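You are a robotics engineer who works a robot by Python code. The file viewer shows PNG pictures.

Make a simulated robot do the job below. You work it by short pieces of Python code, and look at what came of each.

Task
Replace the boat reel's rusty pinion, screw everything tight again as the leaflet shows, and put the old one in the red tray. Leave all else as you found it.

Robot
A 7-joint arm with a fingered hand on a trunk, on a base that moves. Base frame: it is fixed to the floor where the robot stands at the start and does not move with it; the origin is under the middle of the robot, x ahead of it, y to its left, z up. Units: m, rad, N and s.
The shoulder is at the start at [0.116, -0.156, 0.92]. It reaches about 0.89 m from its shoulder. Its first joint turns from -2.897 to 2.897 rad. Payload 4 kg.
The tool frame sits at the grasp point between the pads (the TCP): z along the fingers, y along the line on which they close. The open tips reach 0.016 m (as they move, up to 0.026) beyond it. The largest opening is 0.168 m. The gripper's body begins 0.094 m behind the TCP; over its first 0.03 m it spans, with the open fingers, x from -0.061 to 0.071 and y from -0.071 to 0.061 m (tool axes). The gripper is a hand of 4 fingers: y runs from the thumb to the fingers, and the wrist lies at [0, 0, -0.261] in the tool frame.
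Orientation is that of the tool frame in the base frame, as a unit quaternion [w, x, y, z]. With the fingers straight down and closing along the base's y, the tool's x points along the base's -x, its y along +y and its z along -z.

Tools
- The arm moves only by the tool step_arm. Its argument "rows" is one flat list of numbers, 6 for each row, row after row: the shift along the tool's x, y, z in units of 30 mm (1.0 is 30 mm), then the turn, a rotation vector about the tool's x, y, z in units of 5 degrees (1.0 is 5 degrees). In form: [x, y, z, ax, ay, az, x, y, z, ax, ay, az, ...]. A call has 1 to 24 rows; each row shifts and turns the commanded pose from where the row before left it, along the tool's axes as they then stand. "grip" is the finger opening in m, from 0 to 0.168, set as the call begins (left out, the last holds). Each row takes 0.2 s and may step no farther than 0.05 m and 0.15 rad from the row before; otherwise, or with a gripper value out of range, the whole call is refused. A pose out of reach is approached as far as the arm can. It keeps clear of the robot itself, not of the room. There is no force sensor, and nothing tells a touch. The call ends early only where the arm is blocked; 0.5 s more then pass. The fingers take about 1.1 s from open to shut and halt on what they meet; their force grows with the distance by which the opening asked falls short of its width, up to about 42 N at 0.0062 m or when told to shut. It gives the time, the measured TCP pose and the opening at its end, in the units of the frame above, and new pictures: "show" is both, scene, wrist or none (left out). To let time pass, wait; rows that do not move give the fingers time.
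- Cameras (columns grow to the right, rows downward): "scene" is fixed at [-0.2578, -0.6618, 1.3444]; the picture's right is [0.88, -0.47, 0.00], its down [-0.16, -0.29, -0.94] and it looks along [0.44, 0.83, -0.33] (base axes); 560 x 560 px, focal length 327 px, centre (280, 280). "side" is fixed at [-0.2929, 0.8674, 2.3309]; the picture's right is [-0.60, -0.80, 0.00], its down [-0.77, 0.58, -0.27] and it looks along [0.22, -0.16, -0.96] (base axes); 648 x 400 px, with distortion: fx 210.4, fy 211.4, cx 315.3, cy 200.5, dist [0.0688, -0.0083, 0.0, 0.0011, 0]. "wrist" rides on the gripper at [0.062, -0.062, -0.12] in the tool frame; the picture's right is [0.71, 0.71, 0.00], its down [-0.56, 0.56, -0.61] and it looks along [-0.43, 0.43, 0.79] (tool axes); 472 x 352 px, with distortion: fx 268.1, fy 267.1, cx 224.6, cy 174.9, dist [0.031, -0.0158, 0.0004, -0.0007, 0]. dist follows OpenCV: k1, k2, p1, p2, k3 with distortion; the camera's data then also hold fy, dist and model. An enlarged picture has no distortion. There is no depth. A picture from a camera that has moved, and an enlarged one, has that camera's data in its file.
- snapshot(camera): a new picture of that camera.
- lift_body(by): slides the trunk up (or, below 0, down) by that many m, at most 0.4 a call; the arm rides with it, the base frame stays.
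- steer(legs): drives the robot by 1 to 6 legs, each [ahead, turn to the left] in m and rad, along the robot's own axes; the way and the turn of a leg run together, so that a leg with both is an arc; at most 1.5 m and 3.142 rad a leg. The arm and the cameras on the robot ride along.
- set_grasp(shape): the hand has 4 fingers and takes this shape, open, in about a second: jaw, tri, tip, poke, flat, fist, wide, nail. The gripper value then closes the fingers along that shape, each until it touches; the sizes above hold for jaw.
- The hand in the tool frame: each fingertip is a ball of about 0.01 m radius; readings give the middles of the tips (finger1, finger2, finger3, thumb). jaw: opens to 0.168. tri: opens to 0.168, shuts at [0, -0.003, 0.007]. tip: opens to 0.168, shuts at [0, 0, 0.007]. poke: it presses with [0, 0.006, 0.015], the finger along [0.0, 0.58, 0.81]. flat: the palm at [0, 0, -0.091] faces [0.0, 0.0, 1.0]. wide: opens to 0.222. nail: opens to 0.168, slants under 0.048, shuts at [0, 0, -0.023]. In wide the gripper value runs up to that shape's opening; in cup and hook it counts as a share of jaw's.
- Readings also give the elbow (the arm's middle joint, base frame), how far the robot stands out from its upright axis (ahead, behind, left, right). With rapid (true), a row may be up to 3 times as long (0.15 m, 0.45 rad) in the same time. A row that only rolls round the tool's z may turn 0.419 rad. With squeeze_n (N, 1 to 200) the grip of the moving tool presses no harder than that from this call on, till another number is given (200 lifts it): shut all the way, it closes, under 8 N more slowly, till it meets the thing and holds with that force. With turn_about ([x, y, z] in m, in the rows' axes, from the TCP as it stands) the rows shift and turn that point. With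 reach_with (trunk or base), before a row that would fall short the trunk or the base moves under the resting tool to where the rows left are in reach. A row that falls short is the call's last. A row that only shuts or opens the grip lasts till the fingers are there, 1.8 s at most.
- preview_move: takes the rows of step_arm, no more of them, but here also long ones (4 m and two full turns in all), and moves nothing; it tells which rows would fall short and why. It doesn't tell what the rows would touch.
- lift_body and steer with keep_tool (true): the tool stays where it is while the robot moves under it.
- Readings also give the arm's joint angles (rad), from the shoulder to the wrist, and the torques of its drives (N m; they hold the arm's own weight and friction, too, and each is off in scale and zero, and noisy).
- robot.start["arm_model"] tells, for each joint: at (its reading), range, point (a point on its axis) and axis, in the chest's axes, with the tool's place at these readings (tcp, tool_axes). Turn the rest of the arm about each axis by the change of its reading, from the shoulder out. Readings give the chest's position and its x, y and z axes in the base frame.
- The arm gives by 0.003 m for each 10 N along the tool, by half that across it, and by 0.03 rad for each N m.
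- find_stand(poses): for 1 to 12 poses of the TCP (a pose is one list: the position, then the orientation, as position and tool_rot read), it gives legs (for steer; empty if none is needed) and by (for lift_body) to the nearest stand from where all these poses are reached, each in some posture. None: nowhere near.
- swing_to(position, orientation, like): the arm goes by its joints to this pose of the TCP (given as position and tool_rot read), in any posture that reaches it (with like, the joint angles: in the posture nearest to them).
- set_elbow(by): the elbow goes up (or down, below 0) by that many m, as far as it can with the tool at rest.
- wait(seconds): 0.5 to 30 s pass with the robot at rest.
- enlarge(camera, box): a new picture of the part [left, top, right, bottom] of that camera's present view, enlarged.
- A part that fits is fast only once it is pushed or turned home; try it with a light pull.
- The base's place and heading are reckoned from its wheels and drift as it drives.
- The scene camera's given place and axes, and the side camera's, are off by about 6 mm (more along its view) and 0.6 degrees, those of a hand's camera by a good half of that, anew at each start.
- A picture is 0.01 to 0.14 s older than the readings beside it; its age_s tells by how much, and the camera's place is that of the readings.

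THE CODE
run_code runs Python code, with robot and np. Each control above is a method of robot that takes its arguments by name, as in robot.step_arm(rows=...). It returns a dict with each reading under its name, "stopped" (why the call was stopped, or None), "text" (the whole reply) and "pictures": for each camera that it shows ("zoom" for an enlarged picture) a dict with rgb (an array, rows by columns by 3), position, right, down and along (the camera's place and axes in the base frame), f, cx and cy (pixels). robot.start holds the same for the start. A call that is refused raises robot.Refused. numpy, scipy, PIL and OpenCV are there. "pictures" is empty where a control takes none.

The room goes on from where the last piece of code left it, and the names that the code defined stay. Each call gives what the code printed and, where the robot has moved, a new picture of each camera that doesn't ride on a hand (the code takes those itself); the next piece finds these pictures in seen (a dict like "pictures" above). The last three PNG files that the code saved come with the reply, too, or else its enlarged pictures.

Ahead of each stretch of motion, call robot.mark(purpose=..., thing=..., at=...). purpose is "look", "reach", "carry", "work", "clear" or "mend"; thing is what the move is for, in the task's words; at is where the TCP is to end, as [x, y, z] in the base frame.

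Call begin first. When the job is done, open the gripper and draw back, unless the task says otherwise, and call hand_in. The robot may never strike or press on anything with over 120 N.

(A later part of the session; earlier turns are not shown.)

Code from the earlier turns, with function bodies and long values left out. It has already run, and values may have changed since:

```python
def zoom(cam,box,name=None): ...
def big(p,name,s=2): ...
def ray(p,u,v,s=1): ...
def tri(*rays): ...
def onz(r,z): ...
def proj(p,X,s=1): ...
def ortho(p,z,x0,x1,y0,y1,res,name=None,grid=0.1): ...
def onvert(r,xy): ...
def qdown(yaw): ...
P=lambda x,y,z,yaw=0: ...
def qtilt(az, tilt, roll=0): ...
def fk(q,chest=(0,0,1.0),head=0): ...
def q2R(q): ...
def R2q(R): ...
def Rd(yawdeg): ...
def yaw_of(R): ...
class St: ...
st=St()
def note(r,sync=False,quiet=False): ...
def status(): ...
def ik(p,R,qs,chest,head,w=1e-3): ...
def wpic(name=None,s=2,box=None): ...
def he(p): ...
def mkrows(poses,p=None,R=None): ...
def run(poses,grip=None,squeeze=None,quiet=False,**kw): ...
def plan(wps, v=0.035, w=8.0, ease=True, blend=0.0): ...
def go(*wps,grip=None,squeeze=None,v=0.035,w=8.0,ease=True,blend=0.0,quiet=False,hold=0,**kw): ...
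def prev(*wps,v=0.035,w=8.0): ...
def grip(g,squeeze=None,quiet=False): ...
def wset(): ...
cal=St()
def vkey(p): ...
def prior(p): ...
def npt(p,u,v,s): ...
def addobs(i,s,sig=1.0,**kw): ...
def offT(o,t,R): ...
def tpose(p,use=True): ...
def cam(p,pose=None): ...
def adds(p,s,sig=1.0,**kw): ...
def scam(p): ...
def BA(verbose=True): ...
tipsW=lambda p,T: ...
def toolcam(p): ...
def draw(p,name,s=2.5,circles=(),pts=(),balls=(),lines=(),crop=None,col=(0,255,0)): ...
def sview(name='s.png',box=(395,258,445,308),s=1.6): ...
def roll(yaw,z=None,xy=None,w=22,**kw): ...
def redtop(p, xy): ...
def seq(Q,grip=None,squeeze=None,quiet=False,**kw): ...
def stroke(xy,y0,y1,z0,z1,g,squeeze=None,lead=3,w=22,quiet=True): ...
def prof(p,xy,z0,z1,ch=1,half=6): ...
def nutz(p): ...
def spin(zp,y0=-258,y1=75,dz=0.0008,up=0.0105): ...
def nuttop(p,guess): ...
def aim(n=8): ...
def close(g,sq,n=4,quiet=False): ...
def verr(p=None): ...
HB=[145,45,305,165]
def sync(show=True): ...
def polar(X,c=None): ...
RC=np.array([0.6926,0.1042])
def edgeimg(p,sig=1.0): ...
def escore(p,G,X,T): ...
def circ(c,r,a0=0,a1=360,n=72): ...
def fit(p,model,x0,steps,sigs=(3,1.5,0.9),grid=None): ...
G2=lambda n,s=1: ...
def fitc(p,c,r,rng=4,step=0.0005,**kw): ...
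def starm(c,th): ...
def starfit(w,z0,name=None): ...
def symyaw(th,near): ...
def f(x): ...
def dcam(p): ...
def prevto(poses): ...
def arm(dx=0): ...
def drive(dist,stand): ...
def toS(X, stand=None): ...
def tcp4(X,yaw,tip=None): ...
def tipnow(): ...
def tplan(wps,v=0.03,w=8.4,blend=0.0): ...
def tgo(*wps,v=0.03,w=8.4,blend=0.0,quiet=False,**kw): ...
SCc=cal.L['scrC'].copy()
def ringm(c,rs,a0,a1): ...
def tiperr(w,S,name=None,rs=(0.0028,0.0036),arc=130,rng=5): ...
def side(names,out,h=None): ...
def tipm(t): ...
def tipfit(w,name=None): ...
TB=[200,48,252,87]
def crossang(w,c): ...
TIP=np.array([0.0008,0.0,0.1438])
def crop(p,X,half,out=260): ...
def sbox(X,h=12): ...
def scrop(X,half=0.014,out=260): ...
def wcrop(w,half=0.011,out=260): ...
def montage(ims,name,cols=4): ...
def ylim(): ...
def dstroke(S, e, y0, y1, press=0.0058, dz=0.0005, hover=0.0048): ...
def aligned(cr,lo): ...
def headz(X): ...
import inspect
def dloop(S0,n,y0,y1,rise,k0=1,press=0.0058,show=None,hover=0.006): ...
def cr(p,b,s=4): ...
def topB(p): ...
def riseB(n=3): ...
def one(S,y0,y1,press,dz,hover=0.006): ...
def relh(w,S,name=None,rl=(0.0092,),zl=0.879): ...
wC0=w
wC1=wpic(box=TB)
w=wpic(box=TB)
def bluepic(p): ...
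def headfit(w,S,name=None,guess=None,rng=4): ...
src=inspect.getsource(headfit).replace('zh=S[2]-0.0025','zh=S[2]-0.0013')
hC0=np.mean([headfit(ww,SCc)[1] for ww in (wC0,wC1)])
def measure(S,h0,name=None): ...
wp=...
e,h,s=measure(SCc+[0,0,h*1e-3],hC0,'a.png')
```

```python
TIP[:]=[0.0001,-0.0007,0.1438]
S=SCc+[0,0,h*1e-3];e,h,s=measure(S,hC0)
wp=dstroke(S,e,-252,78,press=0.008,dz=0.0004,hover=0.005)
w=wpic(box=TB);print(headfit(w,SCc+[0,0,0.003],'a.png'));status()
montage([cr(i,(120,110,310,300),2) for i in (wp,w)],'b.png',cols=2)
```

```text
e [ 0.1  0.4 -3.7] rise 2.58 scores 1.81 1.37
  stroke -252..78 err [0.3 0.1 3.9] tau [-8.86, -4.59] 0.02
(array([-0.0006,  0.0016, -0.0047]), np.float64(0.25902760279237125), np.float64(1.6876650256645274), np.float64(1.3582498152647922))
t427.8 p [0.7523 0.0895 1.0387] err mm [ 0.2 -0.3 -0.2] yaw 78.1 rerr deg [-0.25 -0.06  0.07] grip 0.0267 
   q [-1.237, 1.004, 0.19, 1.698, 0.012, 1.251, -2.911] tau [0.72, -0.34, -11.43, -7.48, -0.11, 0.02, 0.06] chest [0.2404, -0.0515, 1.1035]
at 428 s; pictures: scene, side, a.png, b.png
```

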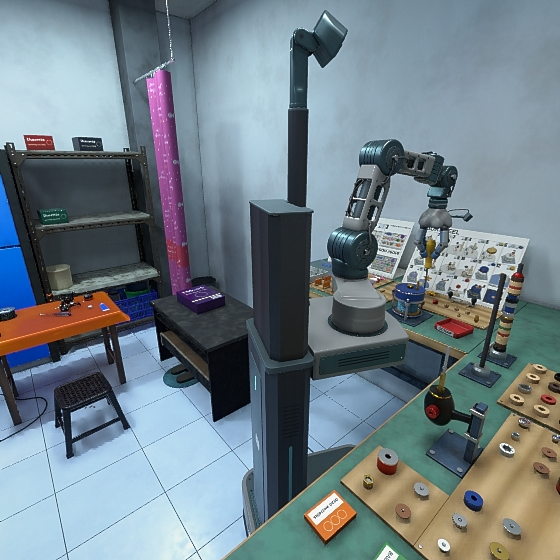

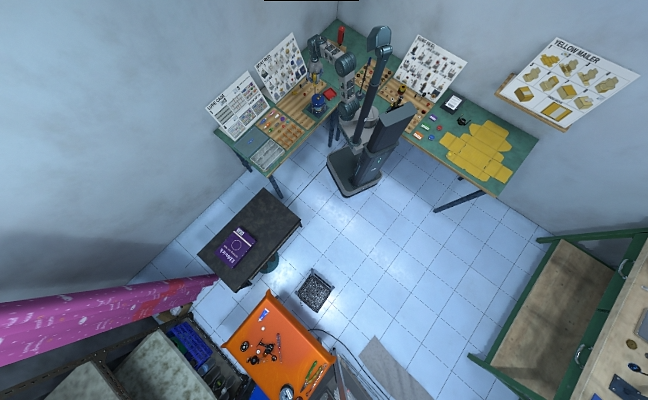

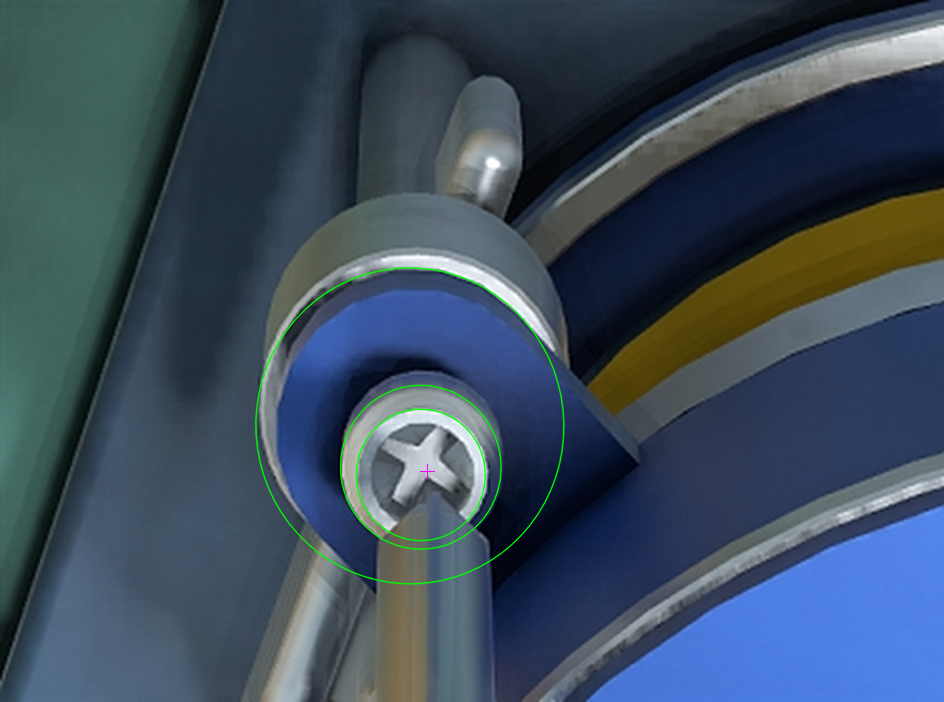

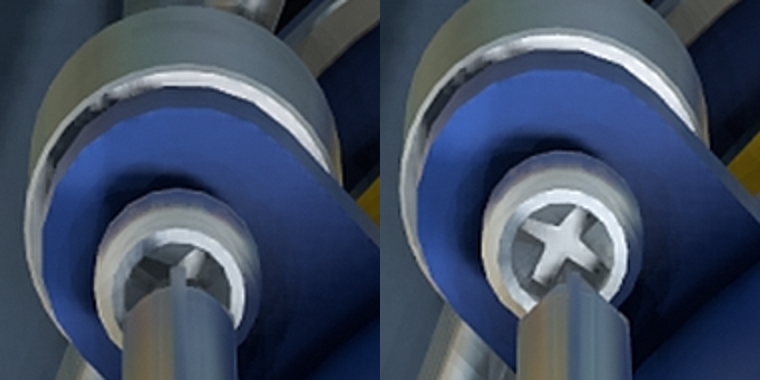

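```python
S=SCc+[0,0,0.003]
roll(-90,w=23.5,quiet=True);sync(False)
ww=wpic(box=TB);e,h,s,s2=headfit(ww,S,'a.png');print(e,s)
if s<1.3 or np.hypot(*e[:2])>0.003: e=np.r_[S[:2]-tipnow()[:2],0]
wp=dstroke(S,e,-90,78,press=0.0078,dz=0.0,hover=0.005)
w2=wpic(box=TB);print(headfit(w2,S,'b.png'),hC0);status()
```

```text
[ 0.0009  0.0003 -0.0056] 1.423444365906045
  stroke -90..78 err [ 1.  -0.6  6.7] tau [-7.36, -3.28] 0.03
(array([-0.0003,  0.0002, -0.0042]), np.float64(1.8847394355021942), np.float64(1.6745889909525562), np.float64(1.1435700233675685)) -2.6566838941906044
t434.6 p [0.7527 0.0898 1.0384] err mm [ 0.6 -0.  -0.6] yaw 78.4 rerr deg [ 0.07 -0.09  0.39] grip 0.0266 
   q [-1.243, 1.019, 0.194, 1.698, -0.009, 1.25, -2.908] tau [0.77, 0.23, -11.5, -6.9, 0.1, -0.03, 0.0] chest [0.2404, -0.0507, 1.1054]
at 435 s; pictures: scene, side, a.png, b.png
```

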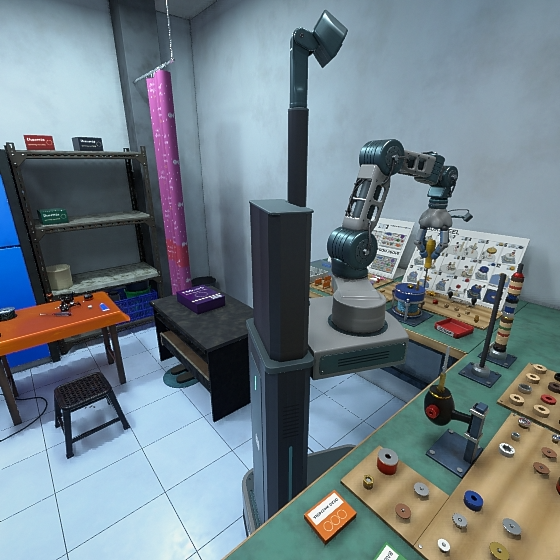

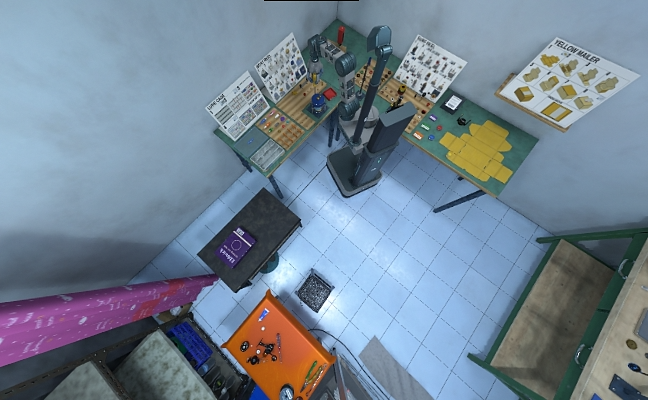

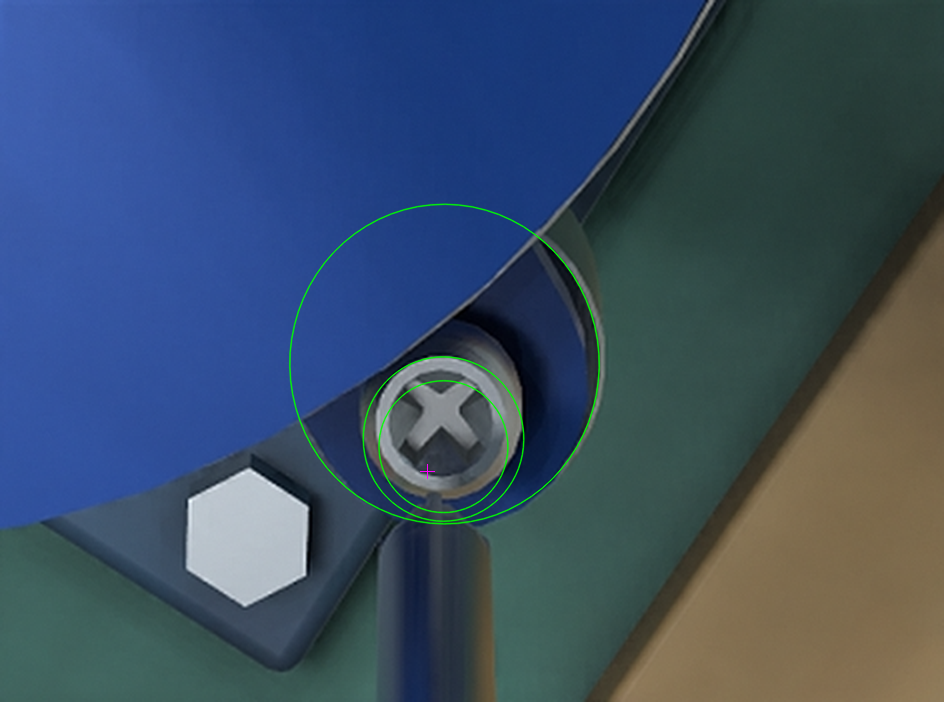

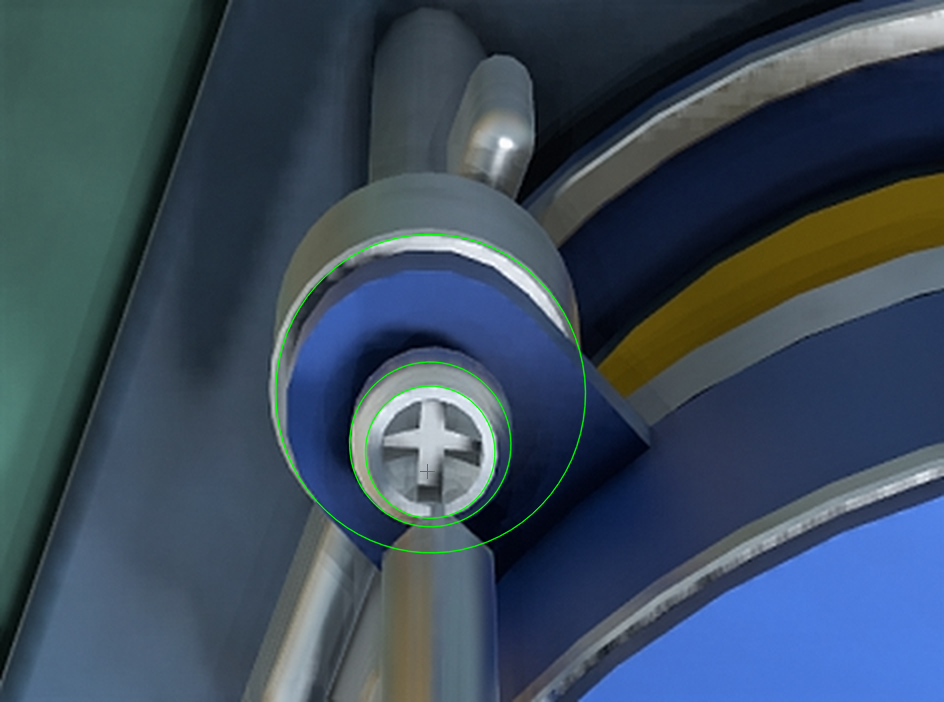

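```python
robot.mark(purpose='carry',thing='screwdriver (back to its block)',at=[1.098,-0.343,0.953])
sync(False);p=st.p
go((p[0]+0.001,p[1],1.062,65),(p[0]+0.02,p[1]-0.03,1.085,35),(0.86,-0.12,1.085,-45),(0.916,-0.25,1.055,-111),v=0.03)
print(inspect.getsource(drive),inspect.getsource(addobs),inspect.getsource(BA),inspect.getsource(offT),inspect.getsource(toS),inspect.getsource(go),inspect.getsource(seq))
```

```text
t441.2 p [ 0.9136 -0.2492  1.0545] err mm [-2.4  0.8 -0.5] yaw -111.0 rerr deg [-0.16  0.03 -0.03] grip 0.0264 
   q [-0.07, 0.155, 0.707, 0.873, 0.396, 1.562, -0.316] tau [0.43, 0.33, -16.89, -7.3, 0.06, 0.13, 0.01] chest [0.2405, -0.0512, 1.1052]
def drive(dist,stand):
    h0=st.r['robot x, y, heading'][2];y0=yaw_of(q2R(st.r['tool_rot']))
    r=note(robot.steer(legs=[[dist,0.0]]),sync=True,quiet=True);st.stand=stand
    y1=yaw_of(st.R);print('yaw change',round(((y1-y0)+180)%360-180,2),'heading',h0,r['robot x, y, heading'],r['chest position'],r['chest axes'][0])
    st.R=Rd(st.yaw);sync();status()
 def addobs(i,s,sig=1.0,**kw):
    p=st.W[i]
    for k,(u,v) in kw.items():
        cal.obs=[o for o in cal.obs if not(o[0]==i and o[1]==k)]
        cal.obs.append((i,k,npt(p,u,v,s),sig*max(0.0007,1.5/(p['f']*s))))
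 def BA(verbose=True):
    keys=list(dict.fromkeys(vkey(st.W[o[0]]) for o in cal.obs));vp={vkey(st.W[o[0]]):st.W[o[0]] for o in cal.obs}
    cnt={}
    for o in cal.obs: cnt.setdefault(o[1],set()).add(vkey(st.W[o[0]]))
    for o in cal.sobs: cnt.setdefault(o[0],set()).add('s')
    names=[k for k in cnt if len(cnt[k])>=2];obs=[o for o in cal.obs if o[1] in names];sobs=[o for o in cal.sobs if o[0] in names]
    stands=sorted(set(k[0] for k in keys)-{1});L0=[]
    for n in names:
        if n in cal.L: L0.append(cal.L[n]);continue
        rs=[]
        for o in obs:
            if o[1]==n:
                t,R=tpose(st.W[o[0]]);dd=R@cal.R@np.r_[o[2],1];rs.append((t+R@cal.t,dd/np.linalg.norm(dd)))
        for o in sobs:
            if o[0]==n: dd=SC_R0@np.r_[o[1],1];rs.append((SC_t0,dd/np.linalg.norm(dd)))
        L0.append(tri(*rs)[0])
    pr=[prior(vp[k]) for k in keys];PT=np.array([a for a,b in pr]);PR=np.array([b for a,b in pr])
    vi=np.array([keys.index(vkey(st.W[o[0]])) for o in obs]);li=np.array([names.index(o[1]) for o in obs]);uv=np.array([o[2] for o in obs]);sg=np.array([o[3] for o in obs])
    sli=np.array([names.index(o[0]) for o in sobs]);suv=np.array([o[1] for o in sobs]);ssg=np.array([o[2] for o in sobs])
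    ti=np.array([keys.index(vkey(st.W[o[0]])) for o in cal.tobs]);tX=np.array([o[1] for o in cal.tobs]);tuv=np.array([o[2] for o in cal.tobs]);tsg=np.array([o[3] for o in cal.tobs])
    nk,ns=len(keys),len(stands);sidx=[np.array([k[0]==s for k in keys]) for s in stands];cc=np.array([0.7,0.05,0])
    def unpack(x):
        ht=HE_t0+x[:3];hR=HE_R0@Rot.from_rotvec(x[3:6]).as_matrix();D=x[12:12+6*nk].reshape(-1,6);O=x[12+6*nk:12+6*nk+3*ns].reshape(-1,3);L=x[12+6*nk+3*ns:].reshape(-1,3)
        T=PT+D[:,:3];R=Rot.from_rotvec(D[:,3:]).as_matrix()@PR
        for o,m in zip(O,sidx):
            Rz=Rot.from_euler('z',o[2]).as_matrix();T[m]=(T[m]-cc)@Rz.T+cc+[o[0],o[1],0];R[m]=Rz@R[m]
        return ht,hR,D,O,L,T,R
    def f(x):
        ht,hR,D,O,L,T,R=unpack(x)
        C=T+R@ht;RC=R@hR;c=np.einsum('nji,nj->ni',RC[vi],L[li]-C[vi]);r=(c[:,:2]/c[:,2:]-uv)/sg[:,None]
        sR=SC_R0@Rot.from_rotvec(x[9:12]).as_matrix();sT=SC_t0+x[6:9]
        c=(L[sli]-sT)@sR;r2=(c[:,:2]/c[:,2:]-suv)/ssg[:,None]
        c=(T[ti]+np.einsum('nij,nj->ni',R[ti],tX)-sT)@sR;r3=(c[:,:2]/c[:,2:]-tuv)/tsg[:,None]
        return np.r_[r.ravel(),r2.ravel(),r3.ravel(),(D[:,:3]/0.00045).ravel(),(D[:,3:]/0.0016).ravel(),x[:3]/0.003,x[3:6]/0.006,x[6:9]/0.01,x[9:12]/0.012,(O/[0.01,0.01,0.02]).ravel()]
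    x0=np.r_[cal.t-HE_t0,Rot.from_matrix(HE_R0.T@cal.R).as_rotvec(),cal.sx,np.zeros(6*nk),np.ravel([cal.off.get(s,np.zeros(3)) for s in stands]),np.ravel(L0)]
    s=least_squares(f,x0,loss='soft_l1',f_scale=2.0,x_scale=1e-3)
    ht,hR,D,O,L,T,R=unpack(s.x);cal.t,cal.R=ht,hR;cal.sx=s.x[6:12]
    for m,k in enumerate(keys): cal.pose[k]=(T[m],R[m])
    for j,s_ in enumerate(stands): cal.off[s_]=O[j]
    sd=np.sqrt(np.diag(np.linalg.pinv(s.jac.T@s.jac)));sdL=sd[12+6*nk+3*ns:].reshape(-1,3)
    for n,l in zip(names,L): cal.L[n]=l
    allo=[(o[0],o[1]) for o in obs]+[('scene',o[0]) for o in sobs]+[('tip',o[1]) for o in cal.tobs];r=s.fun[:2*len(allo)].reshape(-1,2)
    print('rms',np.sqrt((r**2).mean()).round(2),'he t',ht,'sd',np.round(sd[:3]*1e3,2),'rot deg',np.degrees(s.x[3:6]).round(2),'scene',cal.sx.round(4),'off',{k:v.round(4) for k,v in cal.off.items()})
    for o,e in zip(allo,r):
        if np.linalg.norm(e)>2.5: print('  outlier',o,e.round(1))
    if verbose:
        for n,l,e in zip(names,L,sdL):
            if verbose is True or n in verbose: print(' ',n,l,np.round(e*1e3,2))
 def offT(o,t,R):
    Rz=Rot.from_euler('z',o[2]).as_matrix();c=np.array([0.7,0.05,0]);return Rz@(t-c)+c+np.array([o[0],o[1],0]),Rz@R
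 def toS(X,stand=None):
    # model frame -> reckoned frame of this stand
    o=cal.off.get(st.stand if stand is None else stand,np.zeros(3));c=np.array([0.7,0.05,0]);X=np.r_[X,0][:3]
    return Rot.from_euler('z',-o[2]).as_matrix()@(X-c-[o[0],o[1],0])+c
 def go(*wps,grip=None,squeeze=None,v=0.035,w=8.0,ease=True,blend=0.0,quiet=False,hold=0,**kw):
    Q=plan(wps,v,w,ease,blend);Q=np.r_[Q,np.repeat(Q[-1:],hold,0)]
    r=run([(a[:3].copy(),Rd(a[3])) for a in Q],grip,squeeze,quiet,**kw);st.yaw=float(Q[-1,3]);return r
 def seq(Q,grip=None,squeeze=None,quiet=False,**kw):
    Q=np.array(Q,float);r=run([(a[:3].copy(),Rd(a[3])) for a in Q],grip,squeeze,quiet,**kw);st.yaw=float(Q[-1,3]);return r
at 441 s; pictures: scene, side
```

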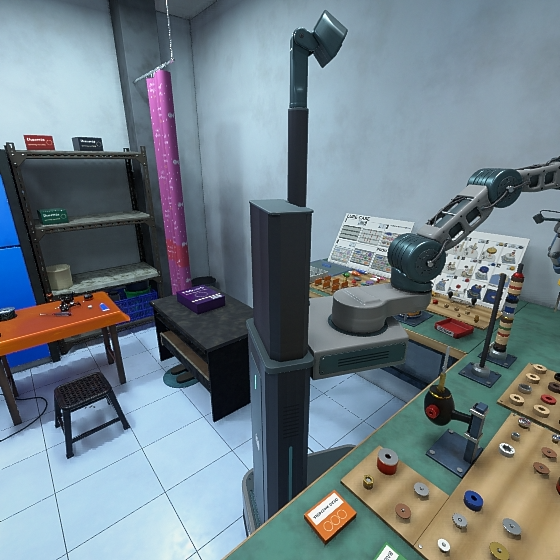

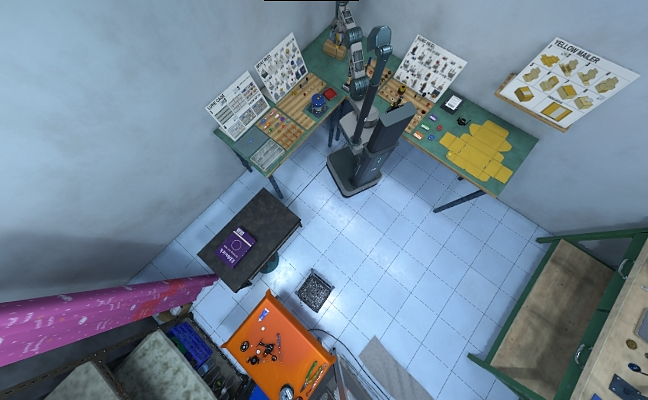

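```python
drive(0.156,4)
w=wpic('a.png',2)
print(st.r['robot x, y, heading'])
cal.off[4]=np.zeros(3)
draw(cam(w),'a.png',2,pts=[cal.L[k] for k in ('yhole','bc1','bc4','bc5')])
print(w['id'],[(k,cal.L[k].round(4)) for k in cal.L])
```

```text
yaw change -0.16 heading -0.198 [0.4004, -0.0819, -0.201] [0.3961, -0.0847, 1.1054] [0.9791, -0.2033, -0.0001]
aim - record mm [-0.6 -0.5  1.1]
t443.3 p [ 1.0705 -0.2844  1.0537] err mm [ 0.6  0.5 -1.1] yaw -111.2 rerr deg [-0.16  0.03 -0.19] grip 0.0264 
   q [-0.058, 0.141, 0.707, 0.869, 0.384, 1.564, -0.302] tau [0.72, -0.05, -17.05, -7.09, -0.01, 0.01, 0.06] chest [0.3961, -0.0847, 1.1054]
[0.4004, -0.0819, -0.201]
142 [('boltFR', array([0.6458, 0.031 , 0.8109])), ('scrA', array([0.6436, 0.0662, 0.8872])), ('scrB', array([0.68  , 0.1641, 0.8862])), ('knob1', array([0.6889, 0.121 , 0.9658])), ('knob2', array([0.7073, 0.0346, 0.9656])), ('nut', array([0.6981, 0.078 , 0.9515])), ('pinN', array([ 0.8511, -0.0642,  0.8338])), ('pegB', array([ 0.839 , -0.0068,  0.8206])), ('h3', array([ 0.89  , -0.006 ,  0.8209])), ('h2', array([0.8819, 0.0325, 0.8207])), ('pinCap', array([0.8509, 0.1662, 0.8115])), ('bs1', array([ 0.8349, -0.0992,  0.8098])), ('sp1', array([0.7922, 0.2136, 0.8115])), ('sp2', array([0.782 , 0.2617, 0.8111])), ('scrC', array([0.7528, 0.0893, 0.8873])), ('h1', array([0.8737, 0.0707, 0.8205])), ('pegS', array([0.9233, 0.1784, 0.8194])), ('boltBR', array([0.7651, 0.0561, 0.8106])), ('pinNut', array([ 0.9978, -0.0474,  0.8096])), ('bs2', array([ 1.0181, -0.0607,  0.8084])), ('shaft', array([0.6981, 0.078 , 0.9481])), ('stC', array([0.7034, 0.0533, 0.9338])), ('stD', array([0.6759, 0.0654, 0.9332])), ('stE', array([0.6794, 0.0951, 0.9331])), ('cap', array([0.6932, 0.1038, 0.9229])), ('yhole', array([ 1.0952, -0.3424,  0.8713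])), ('bc1', array([ 0.9555, -0.3679,  0.8701])), ('bc0', array([ 0.9554, -0.3681,  0.7992])), ('ytop', array([ 1.0924, -0.341 ,  0.9977])), ('bc4', array([ 1.1294, -0.2889,  0.7988])), ('bc5', array([ 1.1294, -0.2891,  0.868 ]))]
at 443 s; pictures: scene, side, a.png
```

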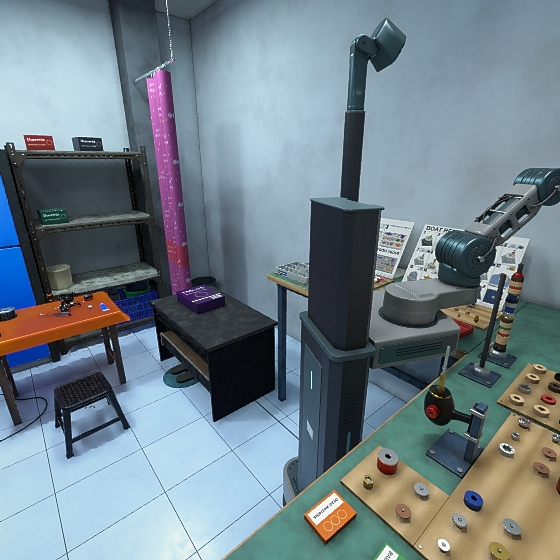

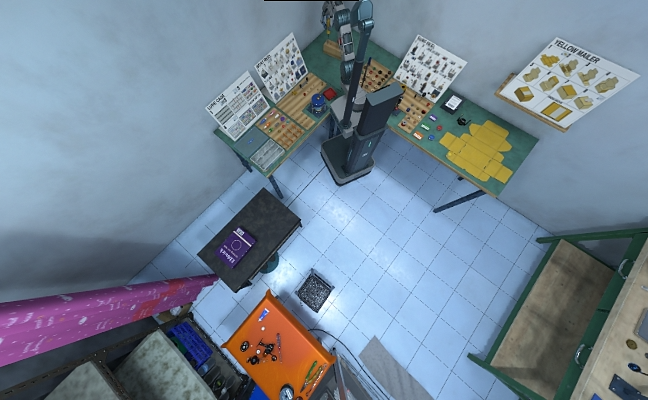

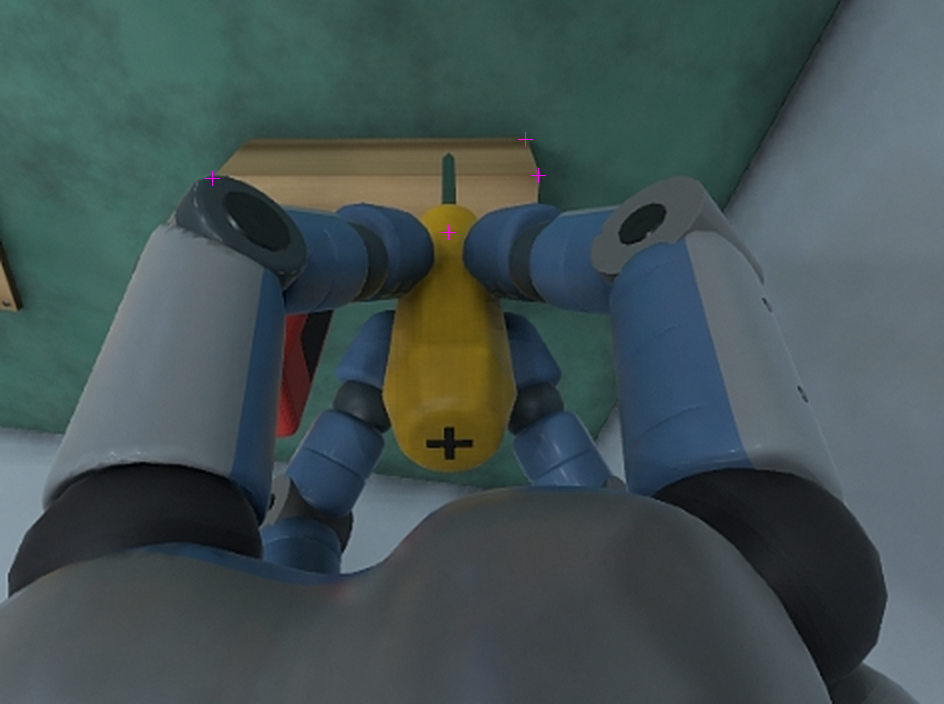

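```python
st.yaw=-111.2
YM=cal.L['yhole']
print(prev((1.088,-0.328,1.035,-111),(1.0952,-0.3424,1.023,-111),(1.0952,-0.3424,0.953,-111)))
```

```text
every row is in reach
fingertips at the last pose, as now bent (base frame): [[1.102, -0.324, 0.948], [1.115, -0.35, 0.948], [1.088, -0.361, 0.948], [1.076, -0.336, 0.948]]
None
at 443 s; pictures: scene, side
```

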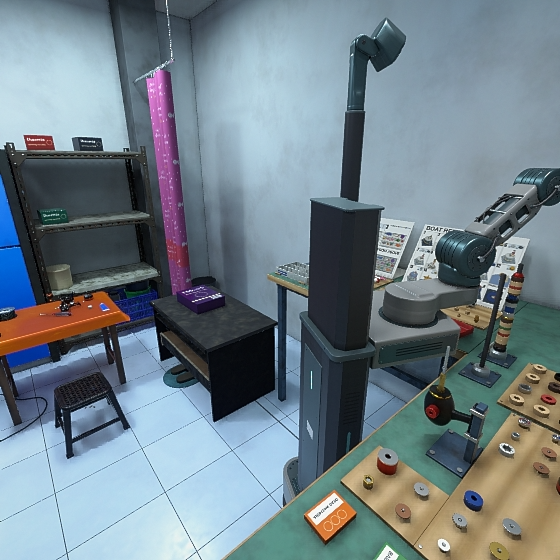

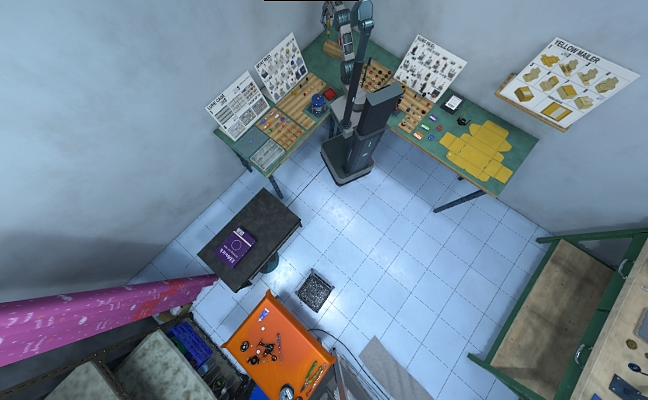

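```python
a=tcp4(YM+[0,0,0.008],-111)
go((1.088,-0.328,1.033,-111),a,v=0.02)
w=wpic(box=TB);t,R=tpose(w)
draw(cam(w),'a.png',2,circles=[(YM,0.0047)],pts=[t+R@TIP]);print(t+R@TIP)
```

```text
t444.8 p [ 1.0967 -0.3436  1.022 ] err mm [ 0.9 -0.8 -1.1] yaw -111.2 rerr deg [-0.13  0.19 -0.19] grip 0.0266 
   q [0.159, 0.005, 1.004, 0.461, -0.035, 1.679, 0.035] tau [0.47, 0.09, -19.0, -6.42, 0.04, -0.05, -0.01] chest [0.3961, -0.0847, 1.1058]
[ 1.0954 -0.3437  0.8791]
at 445 s; pictures: scene, side, a.png
```

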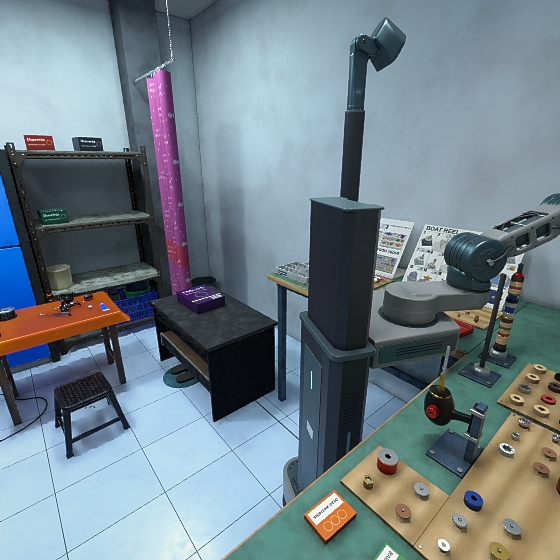

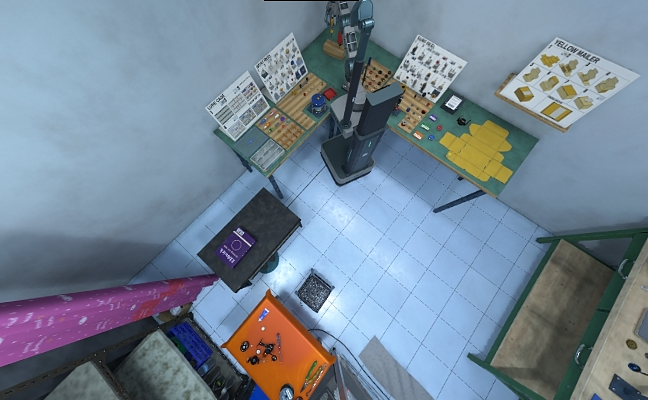

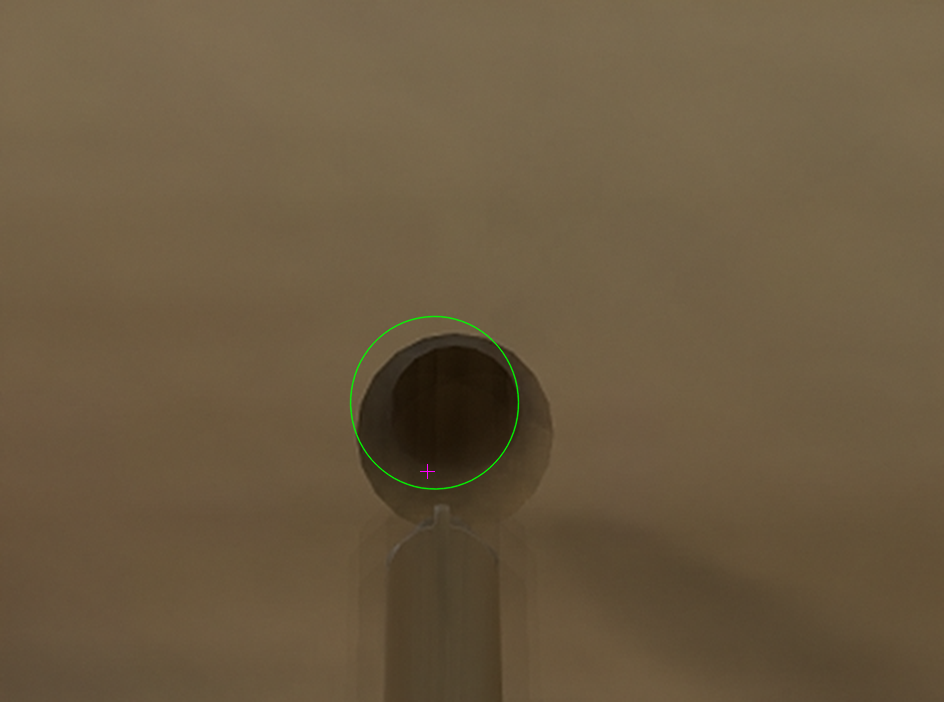

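```python
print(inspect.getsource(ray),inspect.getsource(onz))
p=cam(w)
hc=onz(ray(p,455,433,2),YM[2]);
for z in (0.879,0.881,0.883): print(z,np.round((hc-onz(ray(p,442,505,2),z))*1e3,1))
d=(hc-onz(ray(p,442,505,2),0.8805))[:2]
c=st.p[:2]+d*0.8
go((c[0],c[1],1.013,-111),(c[0],c[1],1.005,-111),v=0.005)
w=wpic('b.png',2,box=HB)
```

```text
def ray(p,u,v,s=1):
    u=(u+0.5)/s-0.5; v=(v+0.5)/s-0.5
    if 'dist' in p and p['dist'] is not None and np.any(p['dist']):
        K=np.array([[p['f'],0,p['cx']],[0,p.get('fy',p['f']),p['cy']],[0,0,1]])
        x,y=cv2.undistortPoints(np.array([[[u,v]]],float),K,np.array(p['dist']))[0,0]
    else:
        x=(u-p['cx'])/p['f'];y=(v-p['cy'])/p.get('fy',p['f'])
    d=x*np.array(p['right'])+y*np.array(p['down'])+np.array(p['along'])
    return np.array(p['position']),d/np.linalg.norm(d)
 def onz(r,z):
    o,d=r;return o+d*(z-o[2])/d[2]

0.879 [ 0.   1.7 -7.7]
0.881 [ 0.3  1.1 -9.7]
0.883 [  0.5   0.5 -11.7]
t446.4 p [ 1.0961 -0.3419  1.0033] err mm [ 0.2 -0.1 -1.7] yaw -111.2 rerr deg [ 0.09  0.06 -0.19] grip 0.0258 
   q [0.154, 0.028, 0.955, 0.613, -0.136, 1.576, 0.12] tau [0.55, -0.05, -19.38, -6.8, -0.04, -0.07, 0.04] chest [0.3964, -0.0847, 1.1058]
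at 446 s; pictures: scene, side, b.png
```

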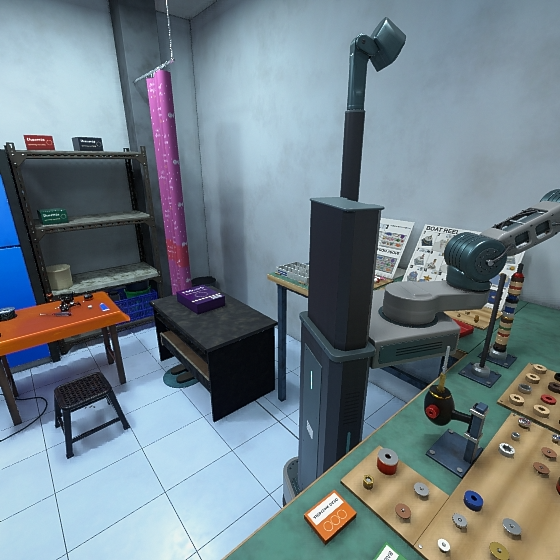

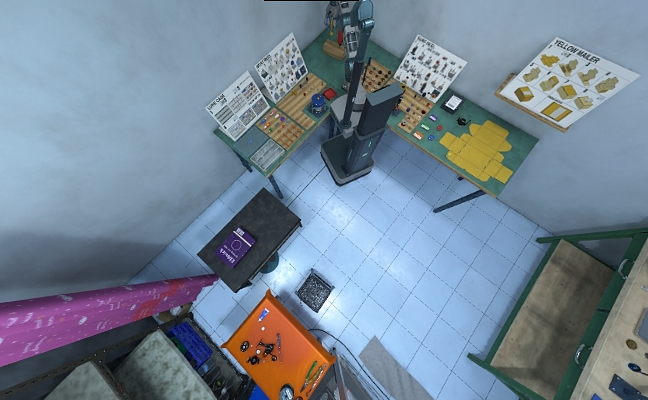

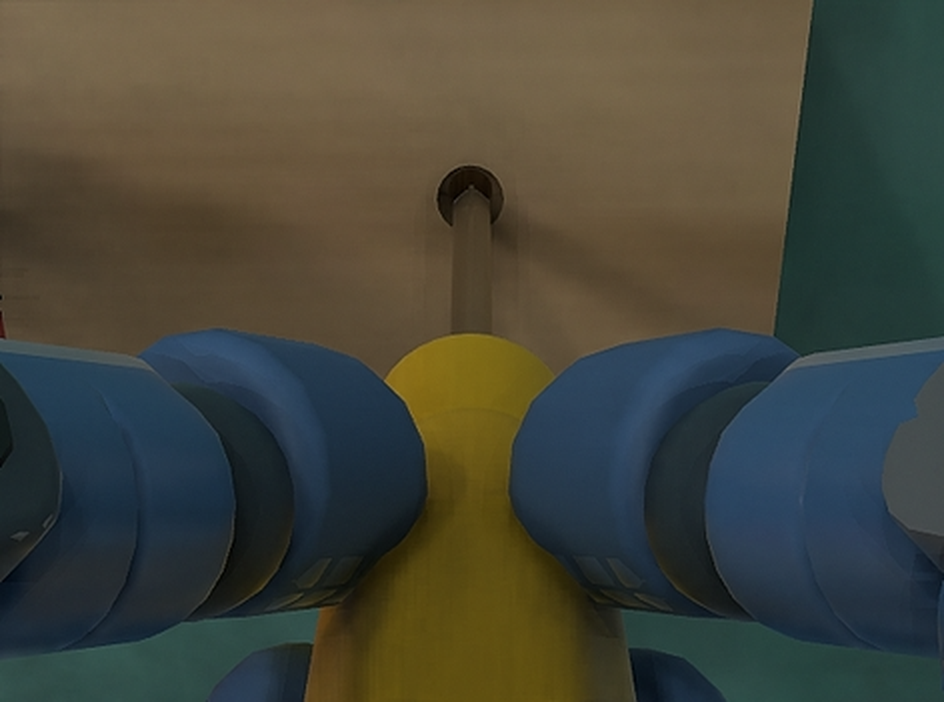

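```python
c=st.p[:2].copy()
go((c[0],c[1],0.962,-111),v=0.015,quiet=True)
go((c[0],c[1],0.9525,-111),v=0.005)
w=wpic('a.png',2)
robot.mark(purpose='clear',thing='screwdriver',at=[1.066,-0.28,1.03])
sync(False)
seq([np.r_[st.p,st.yaw]]*2,grip=0.045)
w=wpic('b.png',2)
```

```text
t448.9 p [ 1.0963 -0.3423  0.9532] err mm [ 0.4 -0.5  0.7] yaw -111.2 rerr deg [-0.22  0.12 -0.19] grip 0.0258 
   q [-0.101, 0.431, 1.166, 0.403, -0.66, 1.576, 0.496] tau [0.29, 0.49, -19.7, -7.02, -0.06, -0.1, 0.11] chest [0.3963, -0.0846, 1.1054]
t450.1 p [ 1.0964 -0.3425  0.9535] err mm [ 0.9 -0.5  0.7] yaw -111.2 rerr deg [-0.16  0.03 -0.19] grip 0.0441 
   q [-0.103, 0.433, 1.166, 0.4, -0.661, 1.576, 0.497] tau [0.5, -0.22, -19.39, -6.61, 0.03, 0.03, 0.03] chest [0.3963, -0.0847, 1.1054]
at 450 s; pictures: scene, side, a.png, b.png
```

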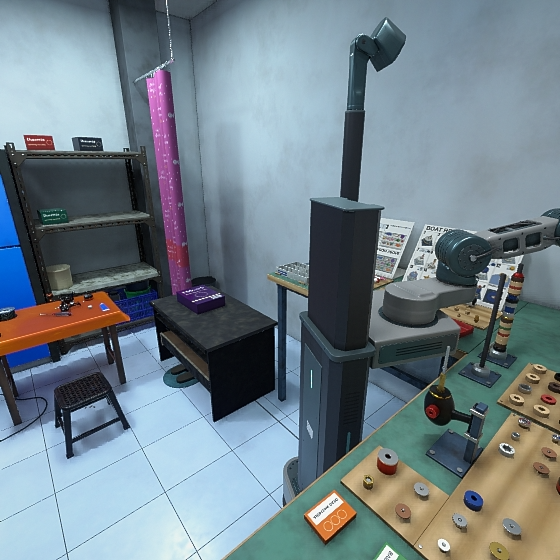

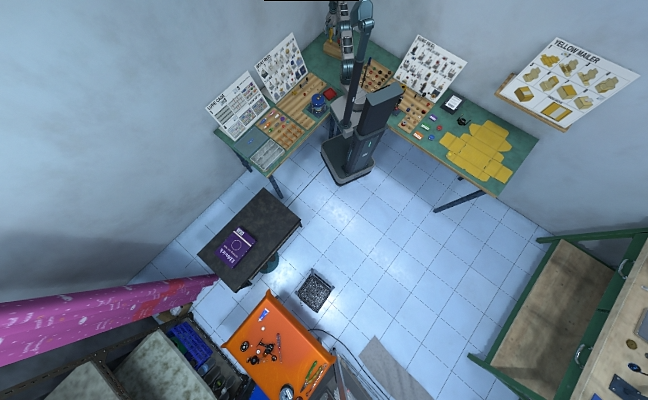

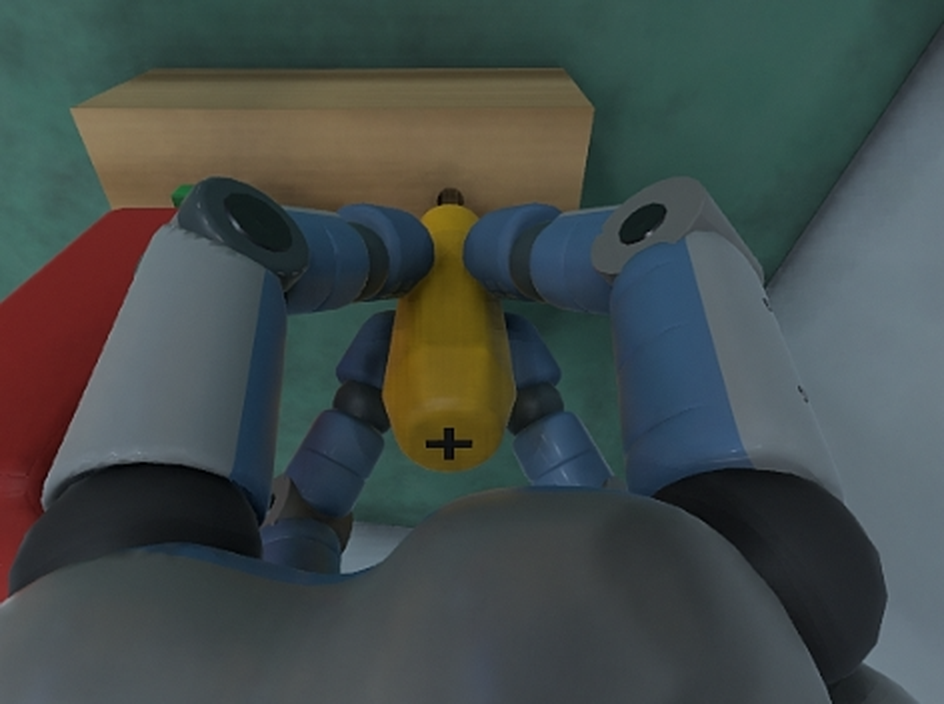

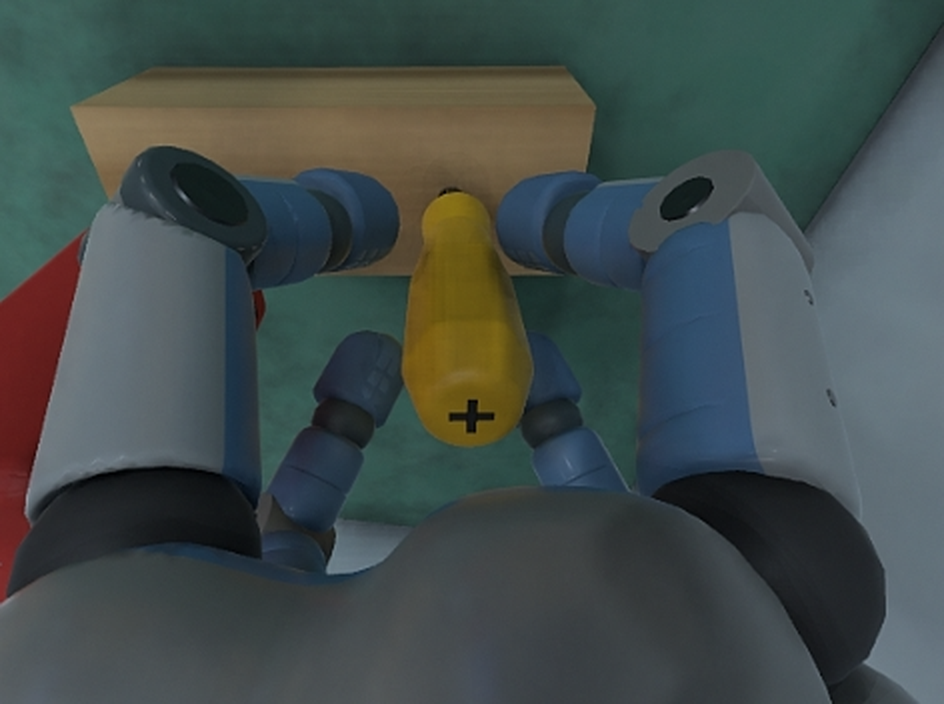

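```python
p=cam(w);t,R=tpose(w)
for z in (0.9977,0.994): print(z,onz(ray(p,471,416,2),z)-t)
wa=st.W[w['id']-1];print('before',onz(ray(cam(wa),449,443,2),tpose(wa)[0][2]+0.047)-tpose(wa)[0])
d=(onz(ray(p,471,416,2),0.9977)-t)[:2]
c=st.p[:2]+0.8*d
print(prev((c[0],c[1],0.985,-111),(c[0],c[1],1.02,-111),(1.066,-0.28,1.035,-111)))
```

```text
0.9977 [0.0036 0.0045 0.0445]
0.994 [0.0053 0.0012 0.0408]
before [ 0.0016 -0.0028  0.047 ]
every row is in reach
fingertips at the last pose, as now bent (base frame): [[1.078, -0.25, 1.027], [1.096, -0.291, 1.027], [1.055, -0.31, 1.028], [1.037, -0.268, 1.027]]
None
at 450 s; pictures: scene, side
```

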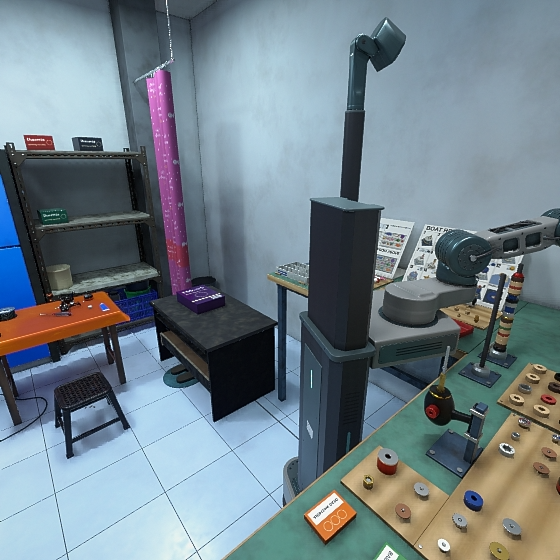

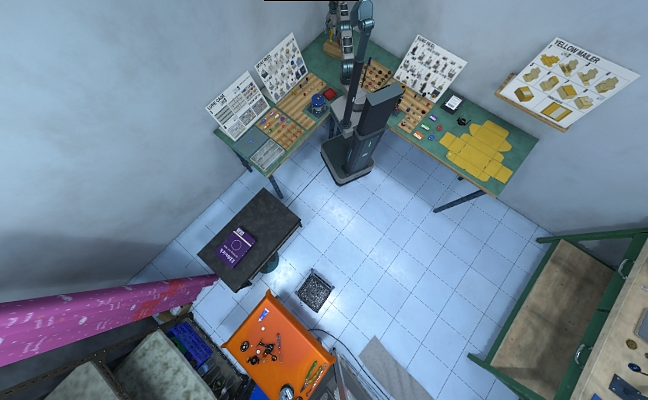

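```python
go((c[0],c[1],0.975,-111),(c[0],c[1],1.02,-111),(1.066,-0.28,1.035,-111),v=0.025)
w=wpic('a.png',2)
robot.mark(purpose='reach',thing='side cover',at=[0.693,0.104,0.908])
drive(-0.154,5);cal.off[5]=np.zeros(3)
sview('b.png',(385,255,505,345),2) if False else None
```

```text
t451.9 p [ 1.0659 -0.2803  1.035 ] err mm [-0.1 -0.3  0. ] yaw -111.2 rerr deg [-0.25 -0.04 -0.19] grip 0.0442 
   q [0.129, -0.063, 0.627, 1.072, 0.033, 1.442, 0.066] tau [0.13, 0.52, -16.14, -7.2, -0.08, 0.09, 0.06] chest [0.3968, -0.0843, 1.1049]
yaw change 0.09 heading -0.201 [0.2433, -0.0513, -0.202] [0.2449, -0.0531, 1.1049] [0.9792, -0.2028, -0.001]
aim - record mm [-2.5  0.6 -0. ]
t453.3 p [ 0.9162 -0.2496  1.0349] err mm [ 2.5 -0.6  0. ] yaw -111.1 rerr deg [-0.25 -0.04 -0.1 ] grip 0.0442 
   q [0.129, -0.061, 0.63, 1.066, 0.028, 1.445, 0.07] tau [0.13, 0.2, -16.62, -7.2, 0.11, 0.13, 0.01] chest [0.2449, -0.0531, 1.1049]
at 453 s; pictures: scene, side, a.png
```

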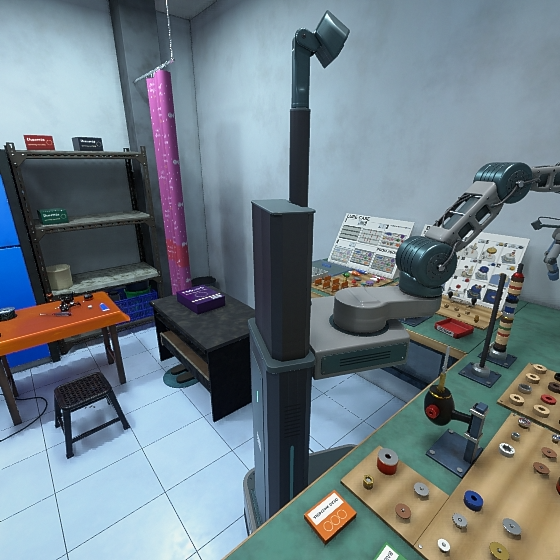

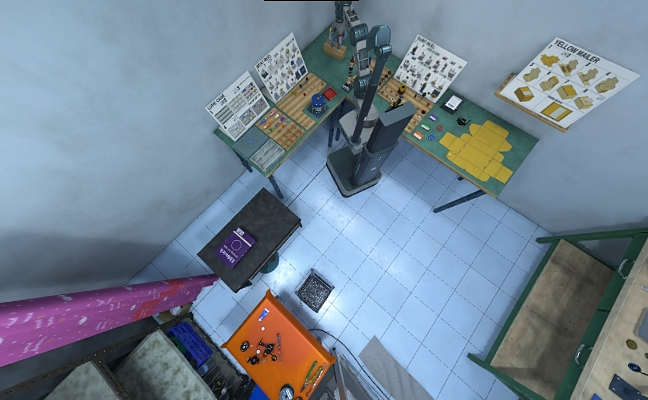

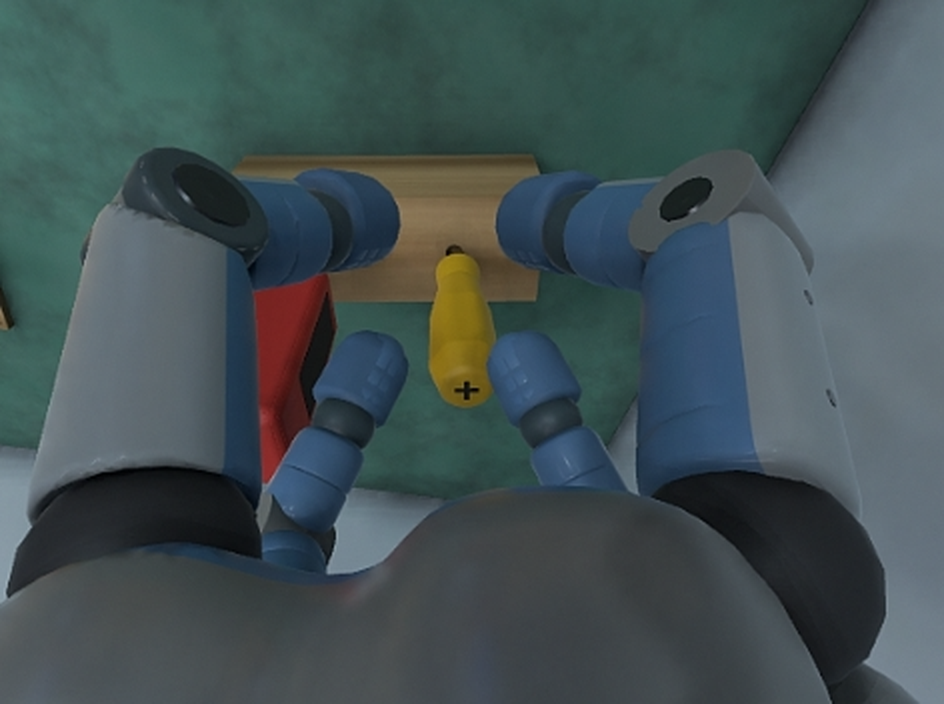

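```python
st.yaw=-111.1
go((0.86,-0.12,1.03,-60),(0.80,-0.03,1.01,-10),grip=0.125,v=0.03)
w1=wpic();draw(cam(w1),'a.png',2,pts=[cal.L[k] for k in cal.L if k in('pinN','pegB','h1','h2','h3','bs1','pinCap','pegS','boltBR','shaft','bs2','pinNut')])
go((0.72,0.07,0.995,40),(RC[0],RC[1],0.975,57),v=0.025)
w2=wpic();draw(cam(w2),'b.png',2,pts=[cal.L[k] for k in cal.L if k in('pinN','pegB','h1','h2','h3','bs1','pinCap','pegS','boltBR','boltFR','shaft','sp1','sp2','cap')])
print(w1['id'],w2['id'])
```

```text
t456.6 p [ 0.8011 -0.03    1.0105] err mm [1.1 0.  0.5] yaw -9.8 rerr deg [-0.36 -0.2   0.24] grip 0.1249 
   q [0.119, -0.586, 0.157, 1.847, 0.019, 1.14, -1.154] tau [0.75, 0.59, -10.51, -6.91, -0.02, 0.01, -0.01] chest [0.245, -0.0532, 1.1041]
t459.2 p [0.6939 0.1039 0.9735] err mm [ 1.3 -0.3 -1.5] yaw 56.9 rerr deg [-0.31  0.09 -0.13] grip 0.1249 
   q [0.019, -0.958, 0.058, 2.103, 0.002, 0.986, -1.829] tau [0.04, -0.46, -9.31, -6.05, 0.03, -0.09, -0.01] chest [0.2452, -0.0532, 1.1041]
148 149
at 459 s; pictures: scene, side, a.png, b.png
```

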